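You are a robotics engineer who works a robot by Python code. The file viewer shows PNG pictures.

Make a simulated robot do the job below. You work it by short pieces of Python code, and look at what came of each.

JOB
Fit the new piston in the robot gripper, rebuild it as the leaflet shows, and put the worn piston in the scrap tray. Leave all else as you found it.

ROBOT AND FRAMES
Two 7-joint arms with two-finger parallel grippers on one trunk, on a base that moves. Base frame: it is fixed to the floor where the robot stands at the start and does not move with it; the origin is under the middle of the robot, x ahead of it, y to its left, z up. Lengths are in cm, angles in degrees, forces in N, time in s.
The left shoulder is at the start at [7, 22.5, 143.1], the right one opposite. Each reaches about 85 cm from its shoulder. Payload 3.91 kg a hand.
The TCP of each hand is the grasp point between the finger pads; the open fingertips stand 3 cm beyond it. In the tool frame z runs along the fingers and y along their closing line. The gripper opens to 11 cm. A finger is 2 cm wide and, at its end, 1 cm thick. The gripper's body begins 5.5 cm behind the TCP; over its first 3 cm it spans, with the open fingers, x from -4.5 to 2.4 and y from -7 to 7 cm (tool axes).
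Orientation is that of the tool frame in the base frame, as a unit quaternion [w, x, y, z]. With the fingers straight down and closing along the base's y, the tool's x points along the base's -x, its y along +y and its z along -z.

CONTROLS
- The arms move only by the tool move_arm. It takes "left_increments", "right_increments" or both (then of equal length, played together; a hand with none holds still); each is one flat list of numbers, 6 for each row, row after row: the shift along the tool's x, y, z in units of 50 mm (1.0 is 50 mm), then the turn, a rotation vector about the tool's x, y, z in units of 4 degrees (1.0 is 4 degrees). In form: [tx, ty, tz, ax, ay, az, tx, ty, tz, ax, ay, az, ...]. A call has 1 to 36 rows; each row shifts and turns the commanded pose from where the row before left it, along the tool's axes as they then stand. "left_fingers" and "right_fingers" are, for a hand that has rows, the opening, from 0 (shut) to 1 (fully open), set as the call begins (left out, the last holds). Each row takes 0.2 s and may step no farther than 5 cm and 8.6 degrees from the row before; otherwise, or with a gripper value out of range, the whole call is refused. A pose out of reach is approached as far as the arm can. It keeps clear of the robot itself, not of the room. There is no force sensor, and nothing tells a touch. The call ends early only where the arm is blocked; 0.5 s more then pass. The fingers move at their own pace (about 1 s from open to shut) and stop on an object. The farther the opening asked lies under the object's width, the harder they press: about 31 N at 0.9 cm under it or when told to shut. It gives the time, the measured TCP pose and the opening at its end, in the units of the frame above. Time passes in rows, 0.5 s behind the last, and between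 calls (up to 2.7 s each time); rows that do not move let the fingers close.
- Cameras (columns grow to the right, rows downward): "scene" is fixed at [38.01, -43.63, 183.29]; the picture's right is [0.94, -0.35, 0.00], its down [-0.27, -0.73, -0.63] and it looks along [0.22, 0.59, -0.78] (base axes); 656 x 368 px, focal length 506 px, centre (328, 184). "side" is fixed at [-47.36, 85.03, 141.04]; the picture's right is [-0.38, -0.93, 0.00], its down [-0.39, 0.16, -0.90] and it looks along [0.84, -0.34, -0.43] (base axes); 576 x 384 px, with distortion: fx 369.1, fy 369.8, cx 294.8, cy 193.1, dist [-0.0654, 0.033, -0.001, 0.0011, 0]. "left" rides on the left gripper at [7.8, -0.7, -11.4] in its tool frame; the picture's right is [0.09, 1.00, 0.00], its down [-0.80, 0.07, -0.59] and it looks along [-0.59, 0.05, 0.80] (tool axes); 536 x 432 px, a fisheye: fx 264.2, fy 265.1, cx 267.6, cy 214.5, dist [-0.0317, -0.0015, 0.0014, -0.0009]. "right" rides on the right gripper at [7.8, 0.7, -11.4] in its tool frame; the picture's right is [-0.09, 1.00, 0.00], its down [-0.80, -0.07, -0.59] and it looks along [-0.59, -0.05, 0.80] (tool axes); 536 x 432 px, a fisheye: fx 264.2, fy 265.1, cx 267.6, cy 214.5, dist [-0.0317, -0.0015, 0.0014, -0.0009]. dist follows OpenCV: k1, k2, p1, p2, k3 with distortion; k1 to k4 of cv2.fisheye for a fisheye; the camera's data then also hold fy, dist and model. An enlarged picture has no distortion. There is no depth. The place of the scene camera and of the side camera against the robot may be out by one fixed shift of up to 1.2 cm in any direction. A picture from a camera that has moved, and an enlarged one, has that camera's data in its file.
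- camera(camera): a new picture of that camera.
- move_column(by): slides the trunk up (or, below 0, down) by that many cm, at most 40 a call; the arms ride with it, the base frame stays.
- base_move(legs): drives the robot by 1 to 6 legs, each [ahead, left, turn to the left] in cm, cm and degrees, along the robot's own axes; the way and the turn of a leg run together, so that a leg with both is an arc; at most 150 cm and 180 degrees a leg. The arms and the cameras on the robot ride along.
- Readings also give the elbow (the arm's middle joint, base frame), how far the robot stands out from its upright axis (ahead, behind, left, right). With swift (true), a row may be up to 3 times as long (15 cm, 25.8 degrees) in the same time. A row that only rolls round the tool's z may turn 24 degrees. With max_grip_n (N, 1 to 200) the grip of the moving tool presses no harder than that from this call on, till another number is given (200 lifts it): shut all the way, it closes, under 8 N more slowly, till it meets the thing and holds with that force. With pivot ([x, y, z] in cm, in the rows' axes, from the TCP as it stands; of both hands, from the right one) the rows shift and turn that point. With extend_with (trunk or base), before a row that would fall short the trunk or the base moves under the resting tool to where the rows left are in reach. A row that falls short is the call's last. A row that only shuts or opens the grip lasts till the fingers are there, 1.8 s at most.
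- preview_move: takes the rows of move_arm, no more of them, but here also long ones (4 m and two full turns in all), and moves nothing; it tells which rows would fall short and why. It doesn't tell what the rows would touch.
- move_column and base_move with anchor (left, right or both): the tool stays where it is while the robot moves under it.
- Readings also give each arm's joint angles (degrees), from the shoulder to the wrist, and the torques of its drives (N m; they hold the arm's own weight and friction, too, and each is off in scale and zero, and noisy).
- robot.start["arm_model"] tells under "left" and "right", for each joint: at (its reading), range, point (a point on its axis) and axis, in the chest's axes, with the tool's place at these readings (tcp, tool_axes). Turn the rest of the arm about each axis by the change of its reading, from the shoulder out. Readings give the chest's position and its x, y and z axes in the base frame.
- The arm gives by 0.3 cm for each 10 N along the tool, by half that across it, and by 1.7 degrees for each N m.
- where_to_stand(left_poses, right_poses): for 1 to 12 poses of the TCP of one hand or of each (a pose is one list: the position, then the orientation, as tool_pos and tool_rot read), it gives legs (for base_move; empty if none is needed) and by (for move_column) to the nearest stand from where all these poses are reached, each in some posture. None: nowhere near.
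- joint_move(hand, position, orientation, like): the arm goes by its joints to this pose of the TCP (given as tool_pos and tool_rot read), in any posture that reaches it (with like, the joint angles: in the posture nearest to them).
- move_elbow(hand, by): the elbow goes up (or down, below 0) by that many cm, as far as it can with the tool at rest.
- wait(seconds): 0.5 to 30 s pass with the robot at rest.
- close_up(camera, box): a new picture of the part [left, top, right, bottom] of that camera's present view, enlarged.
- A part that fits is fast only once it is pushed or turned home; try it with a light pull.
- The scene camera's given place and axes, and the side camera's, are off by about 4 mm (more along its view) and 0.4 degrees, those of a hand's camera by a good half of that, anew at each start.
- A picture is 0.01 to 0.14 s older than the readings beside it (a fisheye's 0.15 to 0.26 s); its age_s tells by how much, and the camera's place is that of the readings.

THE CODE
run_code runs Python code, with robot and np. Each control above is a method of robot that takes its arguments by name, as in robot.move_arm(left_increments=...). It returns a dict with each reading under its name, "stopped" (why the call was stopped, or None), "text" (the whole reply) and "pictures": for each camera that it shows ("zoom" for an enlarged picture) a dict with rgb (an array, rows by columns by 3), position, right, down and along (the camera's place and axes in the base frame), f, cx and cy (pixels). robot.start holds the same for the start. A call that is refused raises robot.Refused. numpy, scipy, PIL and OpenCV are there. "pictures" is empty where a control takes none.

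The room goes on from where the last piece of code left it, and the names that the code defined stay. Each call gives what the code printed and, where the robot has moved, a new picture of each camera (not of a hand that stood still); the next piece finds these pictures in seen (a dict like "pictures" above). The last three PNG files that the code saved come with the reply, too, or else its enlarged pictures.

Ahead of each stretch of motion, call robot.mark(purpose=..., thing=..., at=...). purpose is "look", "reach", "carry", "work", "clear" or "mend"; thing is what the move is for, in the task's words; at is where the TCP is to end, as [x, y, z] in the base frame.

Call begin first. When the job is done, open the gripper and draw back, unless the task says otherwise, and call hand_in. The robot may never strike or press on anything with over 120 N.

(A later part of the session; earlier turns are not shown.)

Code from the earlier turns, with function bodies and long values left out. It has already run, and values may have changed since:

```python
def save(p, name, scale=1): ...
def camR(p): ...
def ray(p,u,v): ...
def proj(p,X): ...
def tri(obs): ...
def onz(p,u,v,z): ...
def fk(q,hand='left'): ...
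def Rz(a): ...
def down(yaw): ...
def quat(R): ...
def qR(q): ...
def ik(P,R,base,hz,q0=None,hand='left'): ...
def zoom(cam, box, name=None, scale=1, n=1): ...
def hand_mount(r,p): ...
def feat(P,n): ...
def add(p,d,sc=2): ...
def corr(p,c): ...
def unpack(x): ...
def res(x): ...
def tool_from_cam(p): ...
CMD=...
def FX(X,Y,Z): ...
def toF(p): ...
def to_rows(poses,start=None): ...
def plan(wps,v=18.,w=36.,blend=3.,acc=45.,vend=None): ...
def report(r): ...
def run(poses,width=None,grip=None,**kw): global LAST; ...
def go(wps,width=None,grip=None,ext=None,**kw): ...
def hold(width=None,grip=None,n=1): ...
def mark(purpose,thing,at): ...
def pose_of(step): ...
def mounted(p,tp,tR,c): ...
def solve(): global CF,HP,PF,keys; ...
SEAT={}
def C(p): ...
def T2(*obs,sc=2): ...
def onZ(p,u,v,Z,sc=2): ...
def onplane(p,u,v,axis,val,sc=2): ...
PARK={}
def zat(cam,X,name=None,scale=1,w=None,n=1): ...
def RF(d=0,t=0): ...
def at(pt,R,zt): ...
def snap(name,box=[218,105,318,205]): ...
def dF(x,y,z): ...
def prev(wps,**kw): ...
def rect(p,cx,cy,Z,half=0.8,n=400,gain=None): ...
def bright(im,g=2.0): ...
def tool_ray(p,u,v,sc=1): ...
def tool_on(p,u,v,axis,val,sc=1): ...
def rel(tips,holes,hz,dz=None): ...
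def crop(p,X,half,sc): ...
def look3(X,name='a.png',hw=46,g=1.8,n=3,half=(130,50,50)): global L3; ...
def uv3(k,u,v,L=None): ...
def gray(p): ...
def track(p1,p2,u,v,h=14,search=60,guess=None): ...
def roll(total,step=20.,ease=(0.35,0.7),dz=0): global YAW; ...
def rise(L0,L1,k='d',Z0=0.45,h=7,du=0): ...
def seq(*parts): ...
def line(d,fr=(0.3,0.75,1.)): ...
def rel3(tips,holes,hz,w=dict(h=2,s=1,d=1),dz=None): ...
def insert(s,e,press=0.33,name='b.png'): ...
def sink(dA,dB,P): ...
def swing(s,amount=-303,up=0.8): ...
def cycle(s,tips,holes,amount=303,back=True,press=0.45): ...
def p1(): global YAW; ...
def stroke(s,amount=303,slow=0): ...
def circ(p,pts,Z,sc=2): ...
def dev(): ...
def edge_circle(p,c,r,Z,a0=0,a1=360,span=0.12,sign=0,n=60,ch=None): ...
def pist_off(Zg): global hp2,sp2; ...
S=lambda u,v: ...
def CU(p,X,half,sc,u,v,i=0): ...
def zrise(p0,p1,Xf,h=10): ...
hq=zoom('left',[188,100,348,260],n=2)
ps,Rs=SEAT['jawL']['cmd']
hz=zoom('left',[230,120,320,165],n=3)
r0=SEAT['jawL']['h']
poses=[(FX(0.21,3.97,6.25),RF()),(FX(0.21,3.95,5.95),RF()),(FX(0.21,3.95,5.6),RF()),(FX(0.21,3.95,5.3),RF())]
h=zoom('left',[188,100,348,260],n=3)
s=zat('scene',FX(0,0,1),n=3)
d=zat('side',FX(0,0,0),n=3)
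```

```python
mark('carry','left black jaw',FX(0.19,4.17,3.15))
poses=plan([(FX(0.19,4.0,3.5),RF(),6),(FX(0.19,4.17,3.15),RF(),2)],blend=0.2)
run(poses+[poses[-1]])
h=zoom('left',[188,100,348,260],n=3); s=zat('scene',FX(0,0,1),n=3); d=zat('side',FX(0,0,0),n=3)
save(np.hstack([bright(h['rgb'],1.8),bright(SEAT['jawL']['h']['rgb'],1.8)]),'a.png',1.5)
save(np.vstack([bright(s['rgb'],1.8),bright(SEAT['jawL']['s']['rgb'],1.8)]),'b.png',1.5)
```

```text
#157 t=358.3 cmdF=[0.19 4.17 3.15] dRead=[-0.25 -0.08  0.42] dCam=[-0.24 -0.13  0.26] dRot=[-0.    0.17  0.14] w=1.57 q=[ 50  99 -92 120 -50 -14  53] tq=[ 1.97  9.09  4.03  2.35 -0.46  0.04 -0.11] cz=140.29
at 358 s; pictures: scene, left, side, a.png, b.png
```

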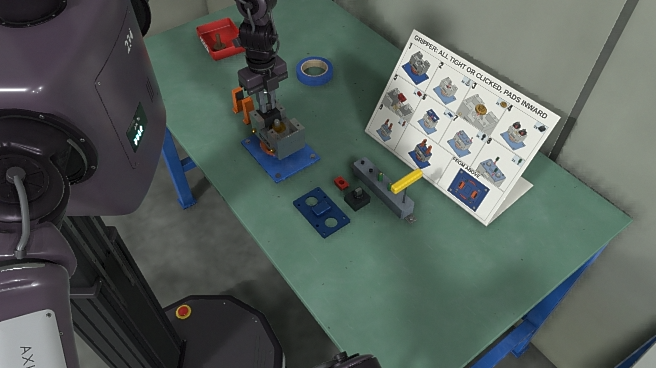

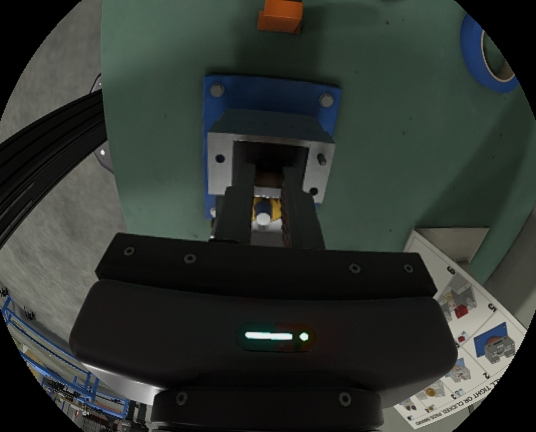

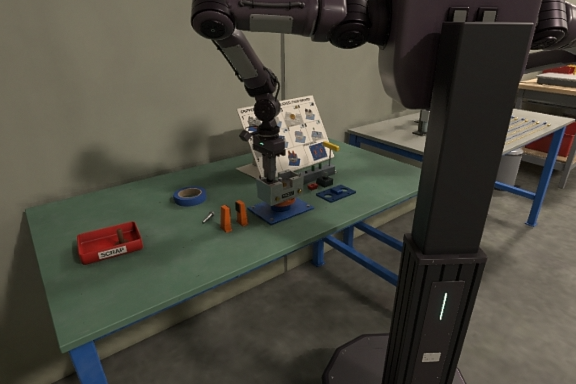

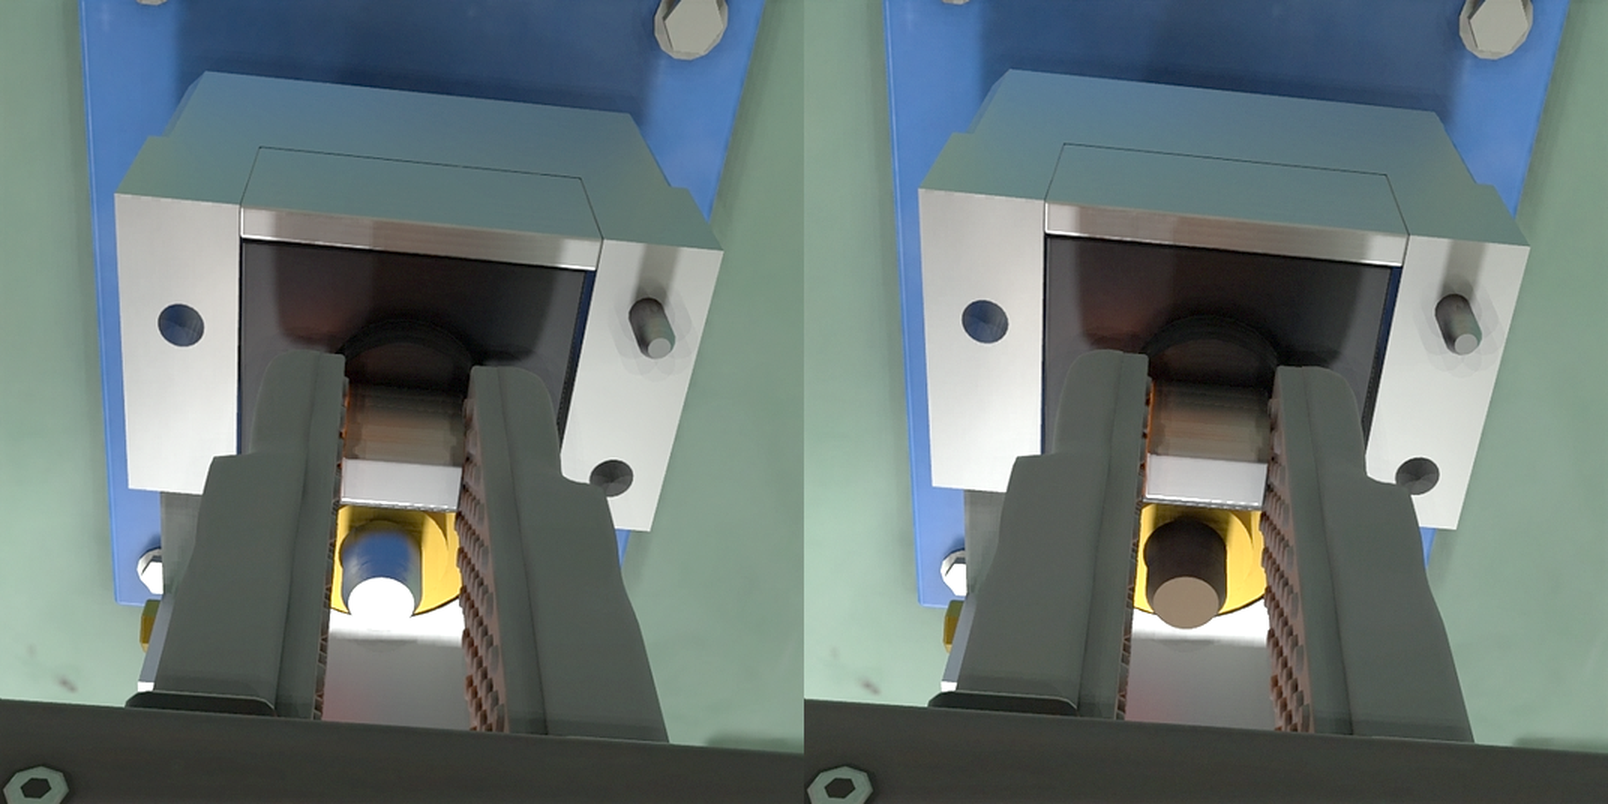

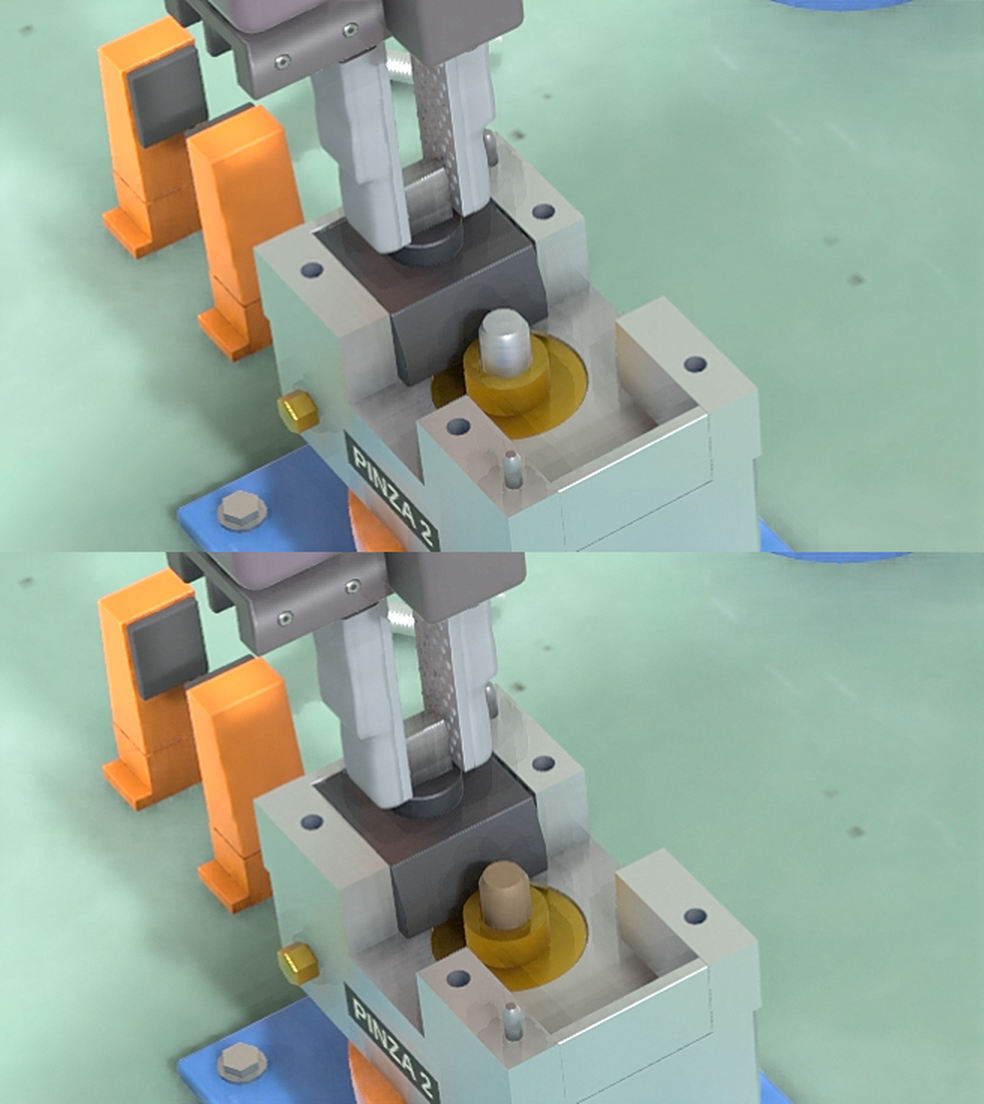

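```python
mark('clear','left black jaw',CMD[0]+[0,0,3.5])
hold(3.3)
p,R=PARK['jawR']; print(toF(p))
mark('reach','right black jaw',p)
poses=plan([(CMD[0]+[0,0,3.8],RF()),(FX(3,-10,6.5),RF()),(p+[0,0,8],R),(p+[0,0,2],R,10)],blend=[1.5,5,4],v=22)
print(np.round([toF(a[0]) for a in poses],1))
run(poses+[poses[-1]]*2)
h=zoom('left',[188,100,348,260],n=2); save(np.hstack([bright(h['rgb'],1.8),bright(hq['rgb'],1.8)]),'a.png',1.5)
```

```text
#158 t=359.1 cmdF=[0.19 4.17 3.15] dRead=[-0.24  0.04  0.15] dCam=[-0.29 -0.02  0.06] dRot=[-0.11  0.17  0.11] w=3.27 q=[ 50  99 -92 120 -50 -14  52] tq=[ 2.16  8.38  5.12  2.13  0.09 -0.2   0.03] cz=140.35 
[  6.   -26.    -5.68]
[[  0.2   4.2   4. ]
 [  0.2   4.    6.4]
 [  0.9   0.5   6.8]
 [  1.8  -3.7   6.7]
 [  2.6  -8.    6.5]
 [  3.4 -12.1   5.9]
 [  4.2 -16.2   4.9]
 [  4.9 -20.3   3.8]
 [  5.6 -23.6   2.9]
 [  5.9 -25.3   1.7]
 [  6.  -25.9   0.3]
 [  6.  -26.   -1.6]
 [  6.  -26.   -3.2]
 [  6.  -26.   -3.7]]
#159 t=362.8 cmdF=[  6.   -26.    -3.68] dRead=[-0.14 -0.06  0.25] dCam=[-0.08 -0.04  0.13] dRot=[-0.03  0.21  0.13] w=3.27 q=[ 61  39 -91  78 -65 -18  72] tq=[14.54  3.05  6.4   2.03 -0.04 -0.09 -0.01] cz=140.53
at 363 s; pictures: scene, left, side, a.png
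```

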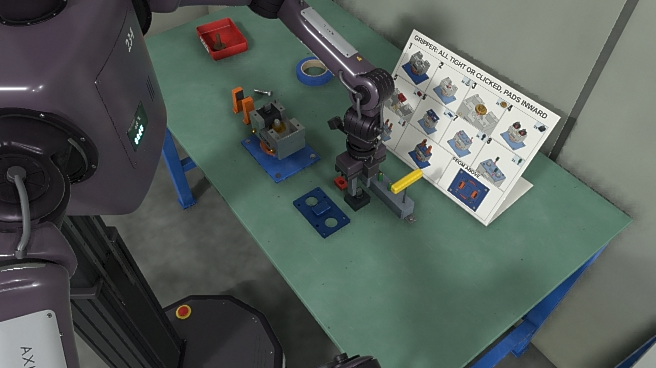

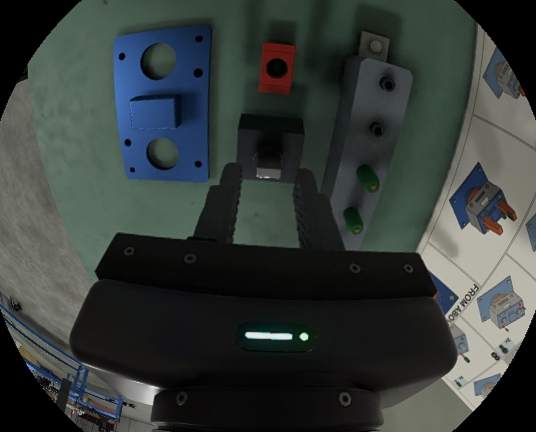

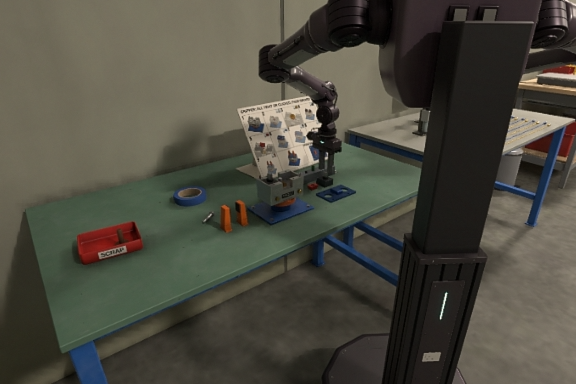

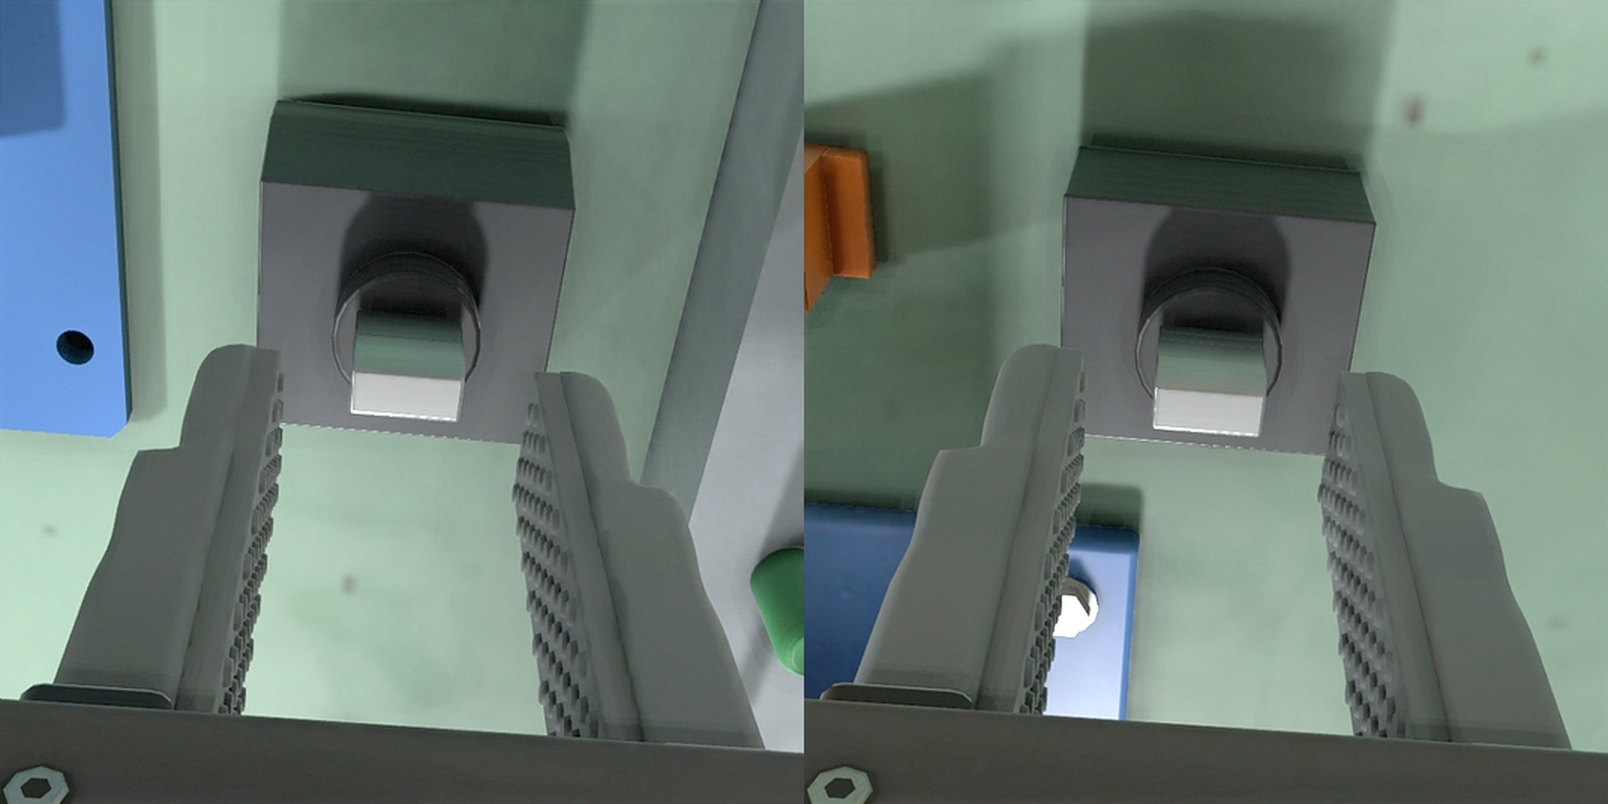

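```python
mark('reach','right black jaw',p)
go([(p,R)],v=8)
r=hold(0,n=3); assert 1.4<r['left_grip_width']<1.7
ps,Rs=SEAT['jawR']['cmd']; print(toF(ps))
mark('carry','right black jaw',ps)
poses=plan([(FX(6,-25.8,1),RF()),(FX(2.5,-13,8.8),RF()),(FX(0.2,-3.95,8.6),RF()),(FX(0.2,-3.95,6.35),RF(),8)],blend=[4,4,1.5],v=20)
print(np.round([toF(a[0]) for a in poses],1))
run(poses+[poses[-1]]*2)
h=zoom('left',[188,100,348,260],n=3); s=zat('scene',FX(0,0,1),n=3); d=zat('side',FX(0,0,0),n=3)
save(np.hstack([bright(h['rgb'],1.8),bright(SEAT['jawR']['h']['rgb'],1.8)]),'a.png',1.5)
save(bright(s['rgb'],1.8),'b.png',2); save(bright(d['rgb'],1.8),'c.png',2)
```

```text
#160 t=363.7 cmdF=[  6.   -26.    -5.68] dRead=[-0.26  0.02  0.18] dCam=[-0.08 -0.04  0.18] dRot=[0.02 0.14 0.1 ] w=3.27 q=[ 59  38 -92  75 -63 -18  70] tq=[14.17  3.22  6.68  2.72  0.14 -0.22 -0.04] cz=140.53 
#161 t=364.9 cmdF=[  6.   -26.    -5.68] dRead=[-0.18 -0.06  0.16] dCam=[-0.17 -0.09  0.1 ] dRot=[0.03 0.2  0.02] w=1.58 q=[ 60  38 -92  75 -63 -17  70] tq=[14.4   2.64  5.98  2.66 -0.02 -0.14  0.04] cz=140.53 
[ 0.15 -4.1   3.3 ]
[[  6.  -26.   -4.8]
 [  6.  -25.9  -2.2]
 [  5.7 -24.8   1.1]
 [  5.  -22.    3.3]
 [  4.1 -18.7   5.3]
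 [  3.2 -15.5   7.3]
 [  2.3 -12.    8.5]
 [  1.3  -8.4   8.7]
 [  0.6  -5.5   8.6]
 [  0.2  -4.1   8.2]
 [  0.2  -4.    6.9]
 [  0.2  -4.    6.3]]
#162 t=368.6 cmdF=[ 0.2  -3.95  6.35] dRead=[-0.15 -0.07  0.26] dCam=[-0.12 -0.11  0.2 ] dRot=[-0.05 -0.08  0.  ] w=1.58 q=[ 56  88 -86 124 -64 -17  68] tq=[ 6.58  6.51  6.67  2.94 -0.1  -0.18  0.02] cz=140.63
at 369 s; pictures: scene, left, side, a.png, b.png, c.png
```

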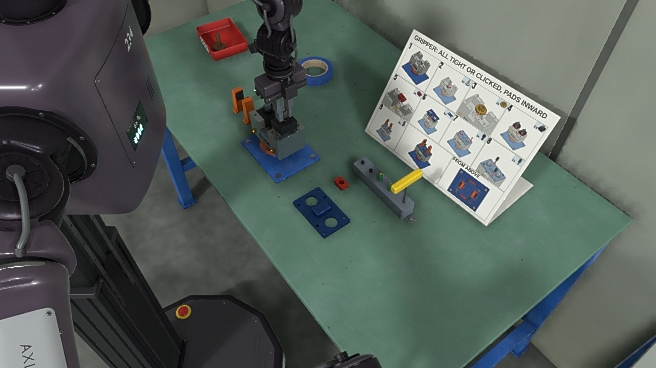

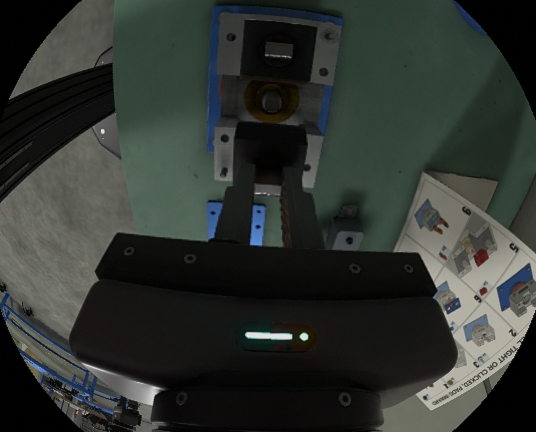

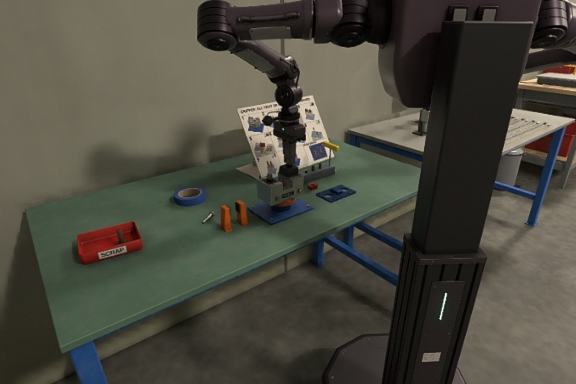

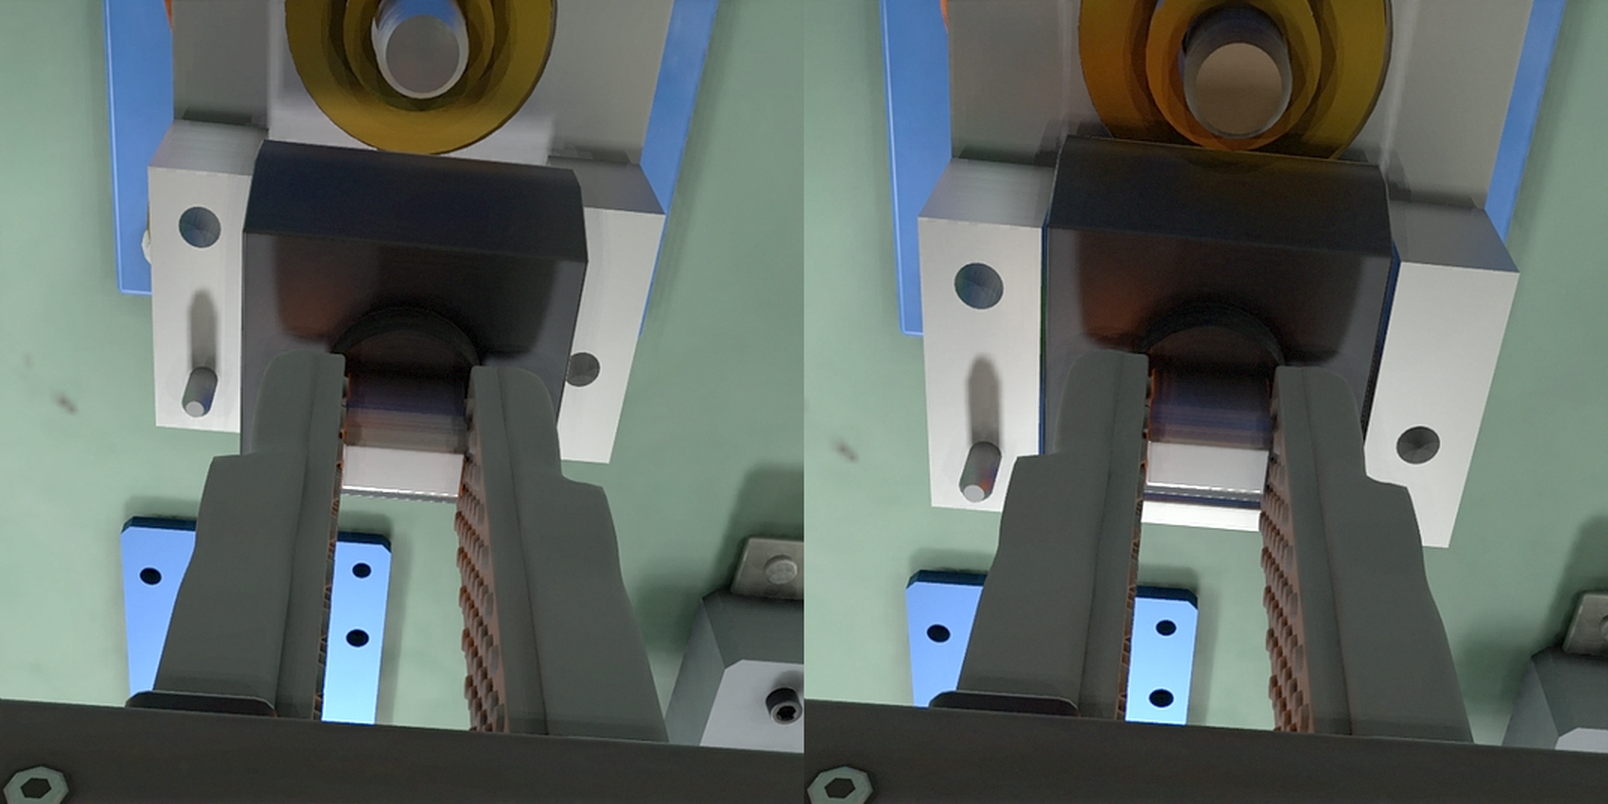

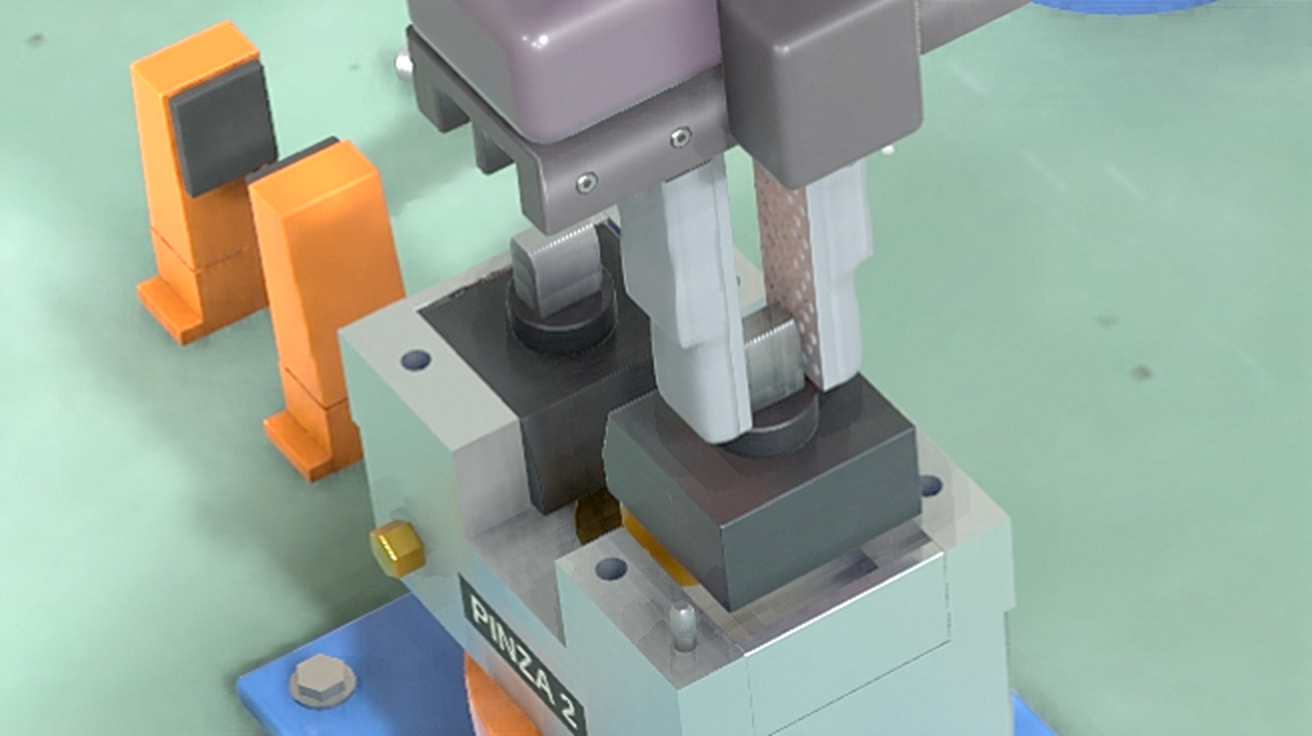

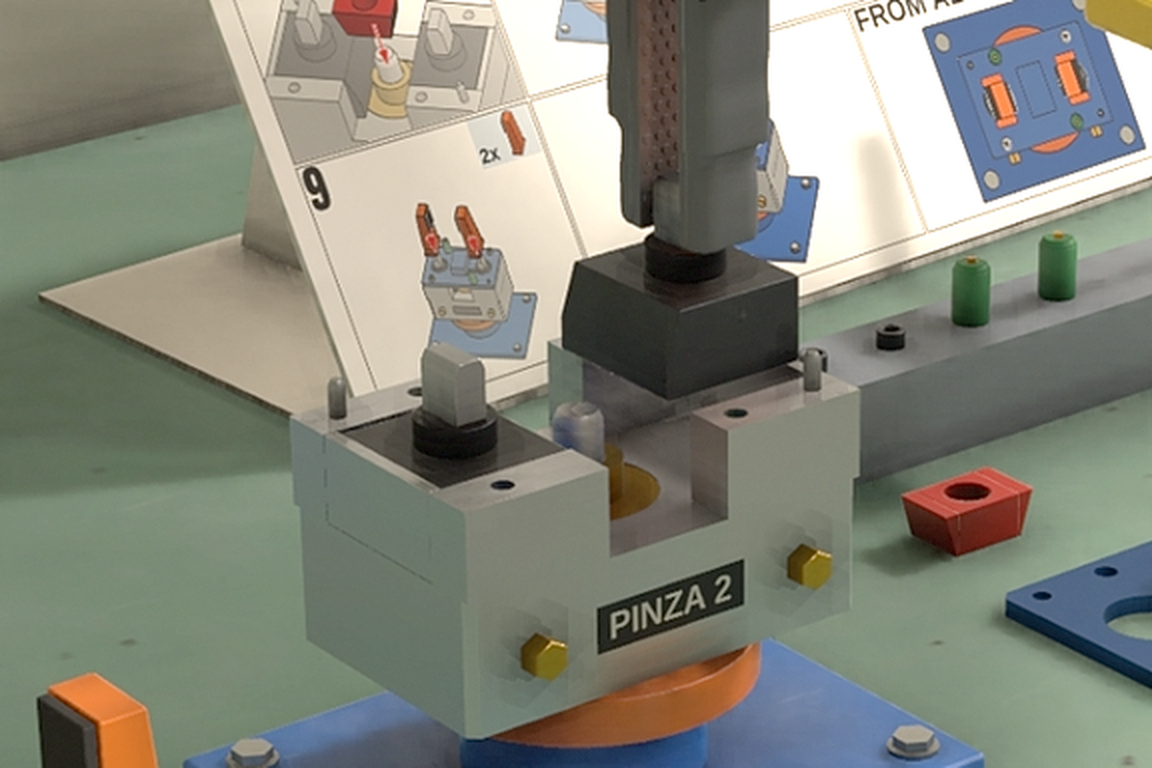

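```python
r0=SEAT['jawR']['h']
A=[(149,167),(664,213),(200,227),(582,369),(156,425),(609,463)]
B=[(919-804,217),(1518-804,271),(979-804,285),(1418-804,445),(932-804,504),(1450-804,547)]
for a,b in zip(A,B): print(onZ(h,*a,-0.65,1.5),onZ(r0,*b,-0.65,1.5))
print('jaw top now',onZ(h,245,231,2.45,1.5),onZ(h,587,262,2.45,1.5),'ref',onZ(r0,1048-804,225,-0.7,1.5),onZ(r0,1392-804,257,-0.7,1.5))
print('scene: jaw bottom',[onZ(s,729,611,z) for z in (-0.3,-0.1,0.1)],[onZ(s,921,513,z) for z in (-0.3,-0.1,0.1)])
print('pocket corners',onZ(s,737,643,-0.65),onZ(s,931,540,-0.65), onZ(s,747,655,-0.65),onZ(s,943,552,-0.65))
print('tri',T2((s,729,611),(d,798,359)),T2((s,723,526),(d,798,279)))
sz=zoom('scene',[266,120,306,143],n=4); save(bright(sz['rgb'],1.8),'a.png',2)
```

```text
[-3.93 -2.03 -0.65] [-3.9  -1.89 -0.65]
[ 4.2  -2.01 -0.65] [ 4.24 -1.9  -0.65]
[-3.15 -2.92 -0.65] [-3.12 -2.78 -0.65]
[ 3.39 -4.82 -0.65] [ 3.42 -4.71 -0.65]
[-3.96 -6.6  -0.65] [-3.93 -6.46 -0.65]
[ 4.22 -6.63 -0.65] [ 4.3  -6.51 -0.65]
jaw top now [-2.11 -1.76  2.45] [ 2.53 -1.76  2.45] ref [-2.18 -1.86 -0.7 ] [ 2.5  -1.88 -0.7 ]
scene: jaw bottom [array([-2.23, -5.68, -0.3 ]), array([-2.33, -5.86, -0.1 ]), array([-2.42, -6.03,  0.1 ])] [array([ 2.49, -5.72, -0.3 ]), array([ 2.38, -5.89, -0.1 ]), array([ 2.28, -6.06,  0.1 ])]
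pocket corners [-2.43 -6.24 -0.65] [ 2.4  -6.19 -0.65] [-2.46 -6.64 -0.65] [ 2.39 -6.63 -0.65]
tri (array([-2.33, -5.84, -0.14]), [0.03, 0.03]) (array([-2.28, -5.86,  2.22]), [0.05, 0.05])
at 369 s; pictures: a.png
```

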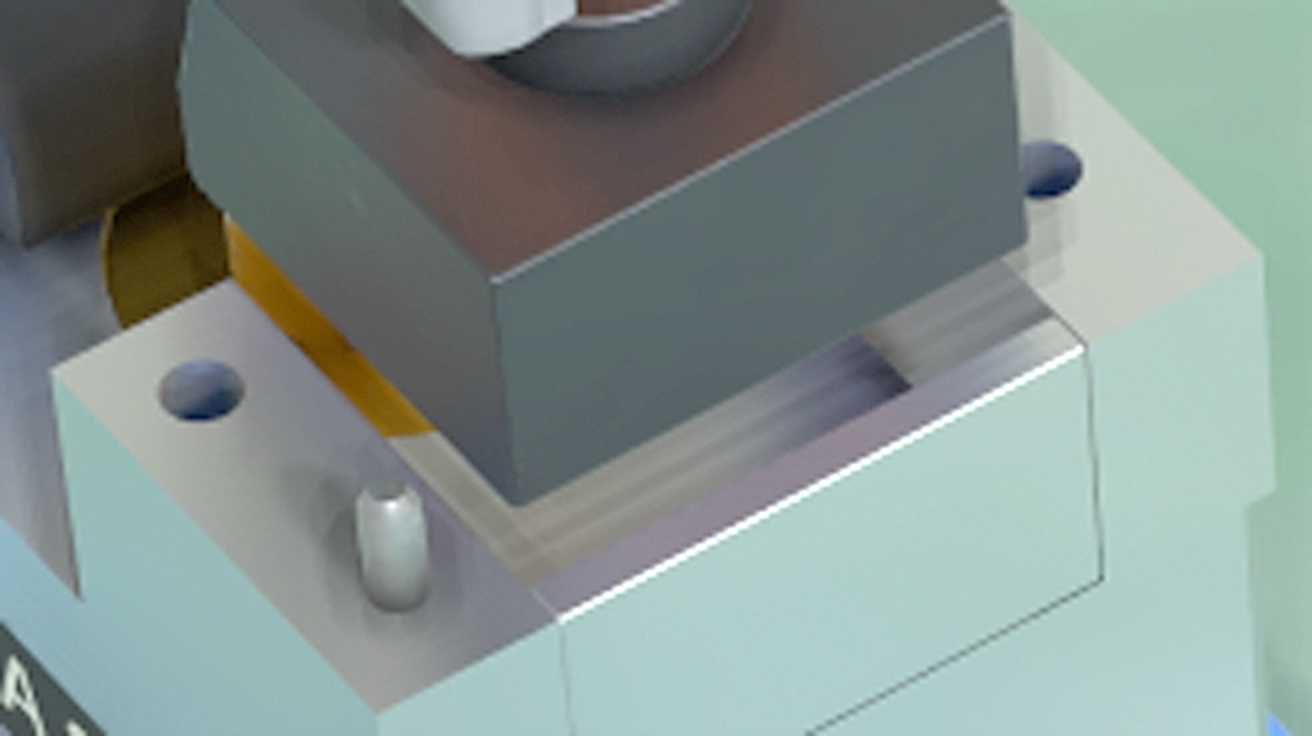

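```python
mark('carry','right black jaw',FX(0.14,-4.15,3.15))
poses=[(FX(0.14,-3.98,6.25),RF()),(FX(0.14,-4.0,5.95),RF()),(FX(0.14,-4.0,5.6),RF()),(FX(0.14,-4.0,5.25),RF())]
run(poses); dv=dev(); print(dv)
assert dv[2]<0.42
poses=plan([(FX(0.14,-4.03,3.5),RF(),6),(FX(0.14,-4.2,3.15),RF(),2)],blend=0.2)
run(poses+[poses[-1]])
h=zoom('left',[188,100,348,260],n=3); s=zat('scene',FX(0,0,1),n=3); d=zat('side',FX(0,0,0),n=3)
save(np.hstack([bright(h['rgb'],1.8),bright(SEAT['jawR']['h']['rgb'],1.8)]),'a.png',1.5)
save(np.vstack([bright(s['rgb'],1.8),bright(SEAT['jawR']['s']['rgb'],1.8)]),'b.png',1.5)
```

```text
#163 t=369.9 cmdF=[ 0.14 -4.    5.25] dRead=[-0.21 -0.08 -0.01] dCam=[-0.2   0.05  0.01] dRot=[-0.03  0.03  0.03] w=1.58 q=[ 55  87 -87 122 -62 -18  67] tq=[ 6.08  7.55  6.55  3.32  0.09 -0.04  0.02] cz=140.61 
[-0.2  -0.02  0.  ]
#164 t=371.0 cmdF=[ 0.14 -4.2   3.15] dRead=[-0.25  0.09  0.42] dCam=[-0.22  0.    0.36] dRot=[-0.12 -0.32  0.2 ] w=1.58 q=[ 53  85 -89 120 -59 -20  66] tq=[5.62 5.39 5.15 3.36 0.16 0.23 0.04] cz=140.57
at 371 s; pictures: scene, left, side, a.png, b.png
```

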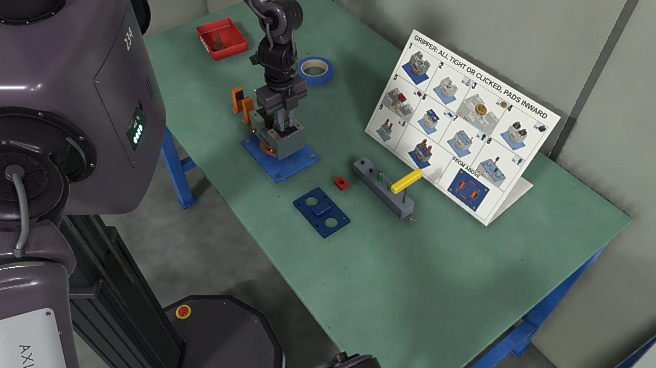

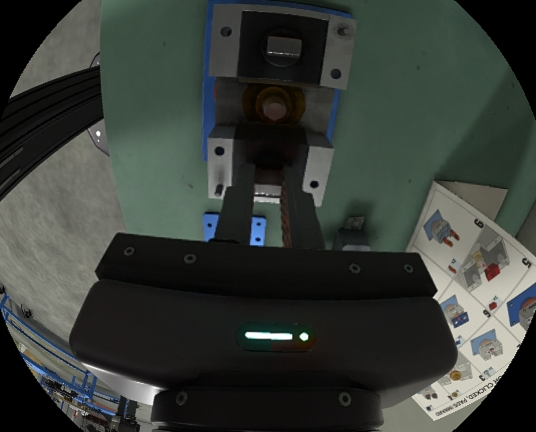

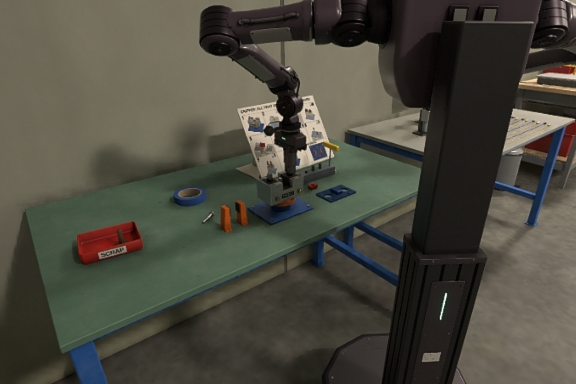

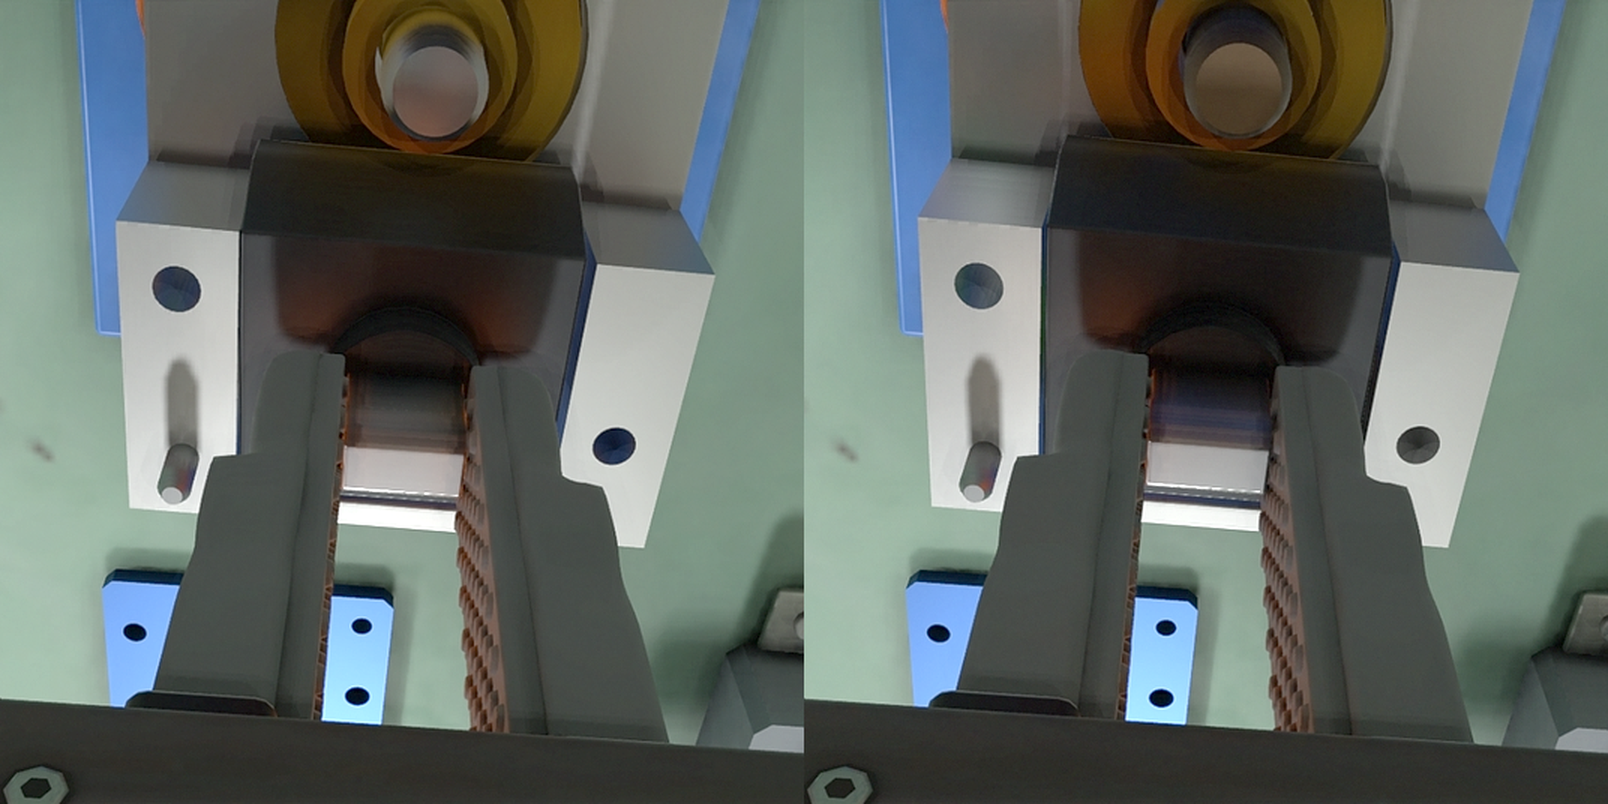

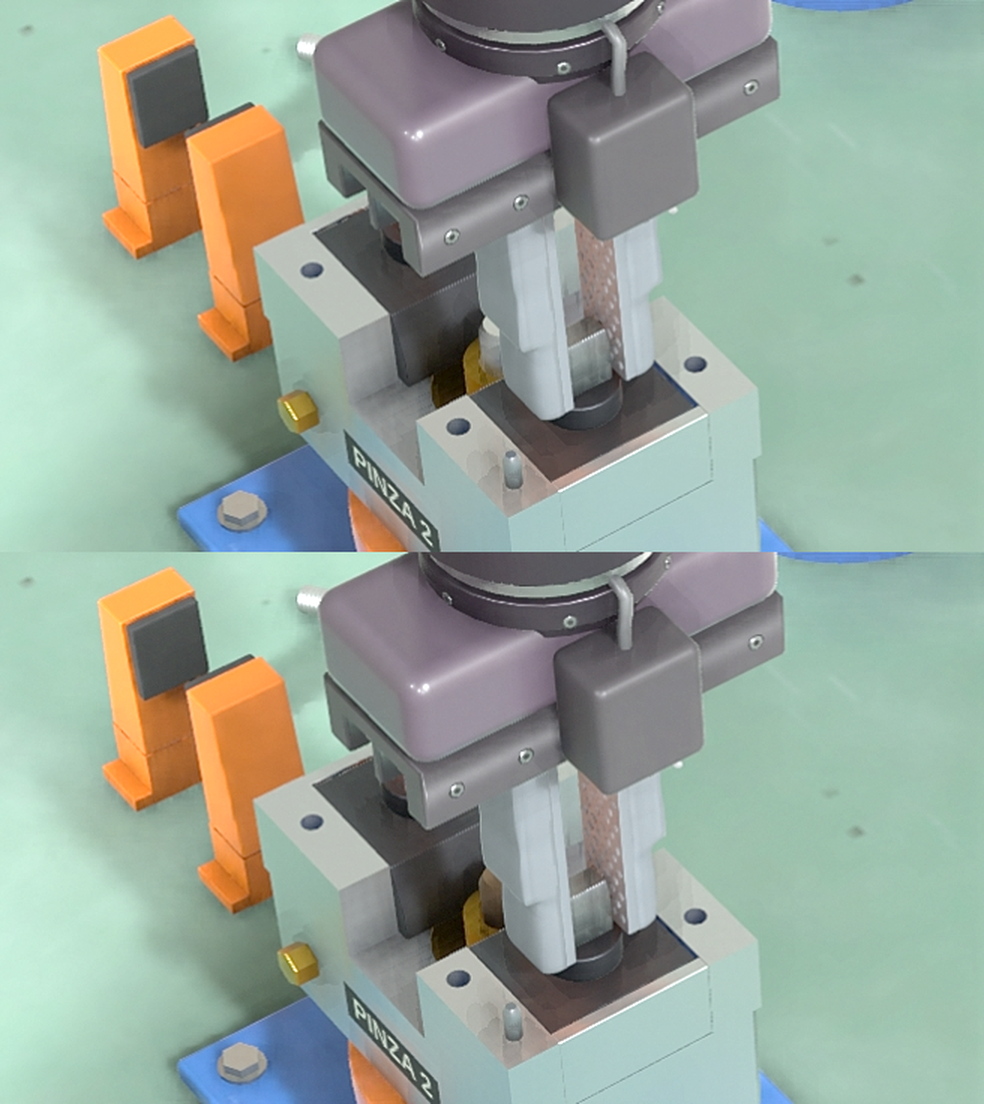

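```python
mark('clear','right black jaw',CMD[0]+[0,0,3.5])
hold(3.4)
p,R=PARK['wedge']; print(toF(p))
mark('reach','red wedge',p)
poses=plan([(CMD[0]+[0,0,3.8],RF()),(FX(3.5,-13,5.5),RF()),(p+[0,0,9],R),(p+[0,0,2],R,10)],blend=[1.5,4,4],v=22)
print(np.round([toF(a[0]) for a in poses],1))
run(poses+[poses[-1]]*2)
h=zoom('left',[188,100,348,260],n=2); save(np.hstack([bright(h['rgb'],1.8),bright(SEAT['wedge']['h']['rgb'],1.8)]),'a.png',1.5)
```

```text
#165 t=372.0 cmdF=[ 0.14 -4.2   3.15] dRead=[-0.16 -0.03  0.11] dCam=[-0.22 -0.11  0.05] dRot=[ 0.19 -0.01  0.03] w=3.4 q=[ 53  85 -89 120 -60 -20  66] tq=[ 5.22  7.02  5.44  3.19  0.13 -0.09  0.01] cz=140.61 
[  6.   -19.5   -9.15]
[[  0.1  -4.2   4. ]
 [  0.2  -4.3   6.2]
 [  1.3  -7.2   6.5]
 [  2.7 -11.    5.7]
 [  4.  -14.4   4.1]
 [  5.1 -17.1   1.9]
 [  5.7 -18.6   0. ]
 [  5.9 -19.3  -1.6]
 [  6.  -19.5  -3.3]
 [  6.  -19.5  -5.2]
 [  6.  -19.5  -6.7]
 [  6.  -19.5  -7.2]]
#166 t=375.6 cmdF=[  6.   -19.5   -7.15] dRead=[-0.21 -0.06  0.09] dCam=[-0.14  0.1   0.17] dRot=[0.26 0.07 0.09] w=3.4 q=[ 56  48 -93  82 -58 -18  67] tq=[11.84  3.47  5.91  2.21  0.06  0.   -0.05] cz=140.53
at 376 s; pictures: scene, left, side, a.png
```

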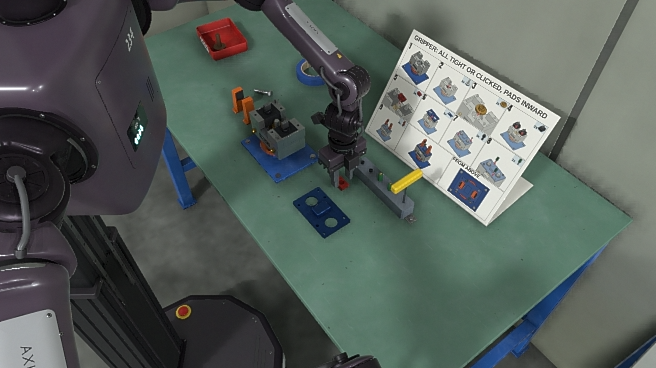

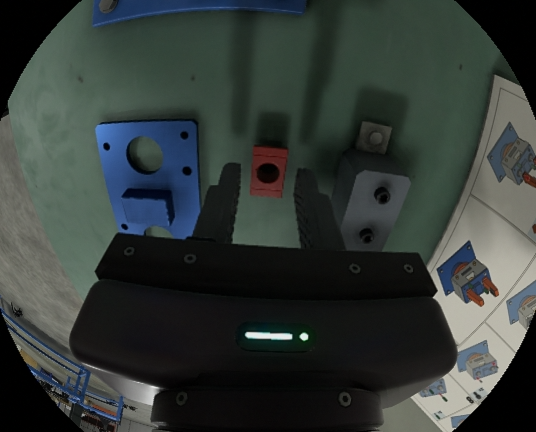

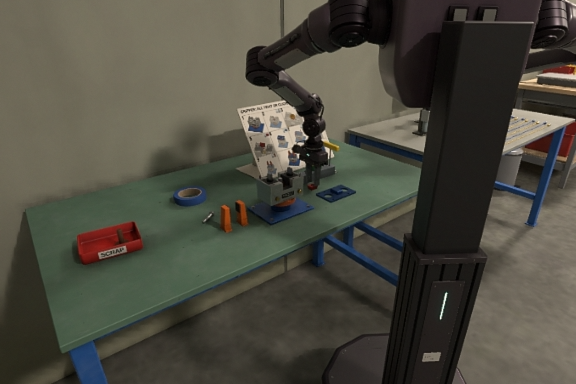

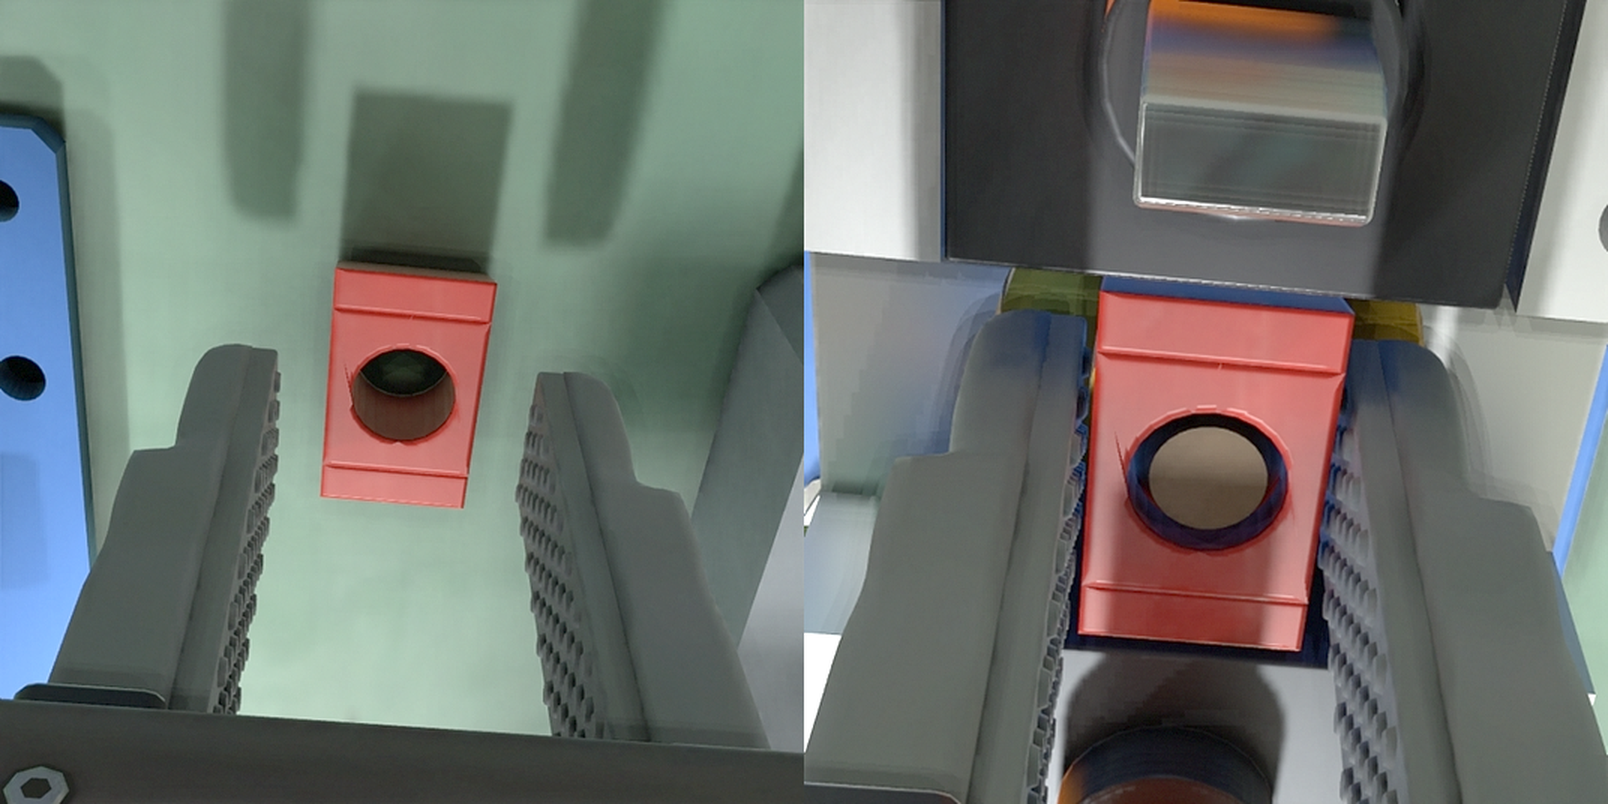

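```python
mark('reach','red wedge',p)
go([(p,R)],v=8)
r=hold(0,n=3); assert 2.0<r['left_grip_width']<2.3
ps,Rs=SEAT['wedge']['cmd']; print(toF(ps))
mark('carry','red wedge',ps)
poses=plan([(FX(6,-19.3,-1),RF()),(FX(2.8,-10,6.8),RF()),(FX(0.15,-0.1,6.6),RF()),(FX(0.15,-0.1,2.7),RF(),9)],blend=[4,3,1.3],v=20)
print(np.round([toF(a[0]) for a in poses],1))
run(poses+[poses[-1]]*2)
rw=SEAT['wedge']['h']; print(rw['f'],rw['cx'],rw['cy'])
h=zoom('left',[218,130,318,230],n=3); s=zat('scene',FX(0,0,1),n=3); d=zat('side',FX(0,0,0),n=3); print(h['f'],h['cx'],h['cy'])
save(np.hstack([bright(h['rgb'],1.8),bright(rw['rgb'],1.8)]),'a.png',1.5)
save(bright(s['rgb'],1.8),'b.png',2); save(bright(d['rgb'],1.8),'c.png',2)
```

```text
#167 t=376.6 cmdF=[  6.   -19.5   -9.15] dRead=[-0.11 -0.08  0.18] dCam=[-0.12 -0.08  0.14] dRot=[0.13 0.01 0.1 ] w=3.4 q=[ 54  46 -94  78 -55 -18  65] tq=[12.27  3.78  5.2   2.51  0.12 -0.03 -0.02] cz=140.53 
#168 t=377.7 cmdF=[  6.   -19.5   -9.15] dRead=[-0.25 -0.13  0.1 ] dCam=[-0.18  0.    0.15] dRot=[0.22 0.1  0.18] w=2.14 q=[ 54  45 -94  78 -55 -18  65] tq=[12.47  4.15  6.02  2.58 -0.04 -0.02 -0.04] cz=140.53 
[ 0.13 -0.15  0.7 ]
[[  6.  -19.5  -8.3]
 [  6.  -19.4  -5.9]
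 [  5.9 -19.   -2.3]
 [  5.3 -17.2   0.6]
 [  4.3 -14.5   3. ]
 [  3.4 -11.7   5.4]
 [  2.4  -8.5   6.7]
 [  1.4  -4.8   6.7]
 [  0.6  -1.9   6.6]
 [  0.2  -0.3   6.1]
 [  0.1  -0.1   4.6]
 [  0.1  -0.1   3.2]
 [  0.1  -0.1   2.7]]
#169 t=380.8 cmdF=[ 0.15 -0.1   2.7 ] dRead=[-0.15 -0.03  0.18] dCam=[-0.2  -0.01  0.06] dRot=[ 0.34  0.03 -0.02] w=2.14 q=[ 51  92 -91 120 -54 -18  59] tq=[ 4.04  7.65  5.33  2.56 -0.12 -0.16  0.02] cz=140.51 
1101.5 265.8 423.9
1344.1 265.4 453.8
at 381 s; pictures: scene, left, side, a.png, b.png, c.png
```

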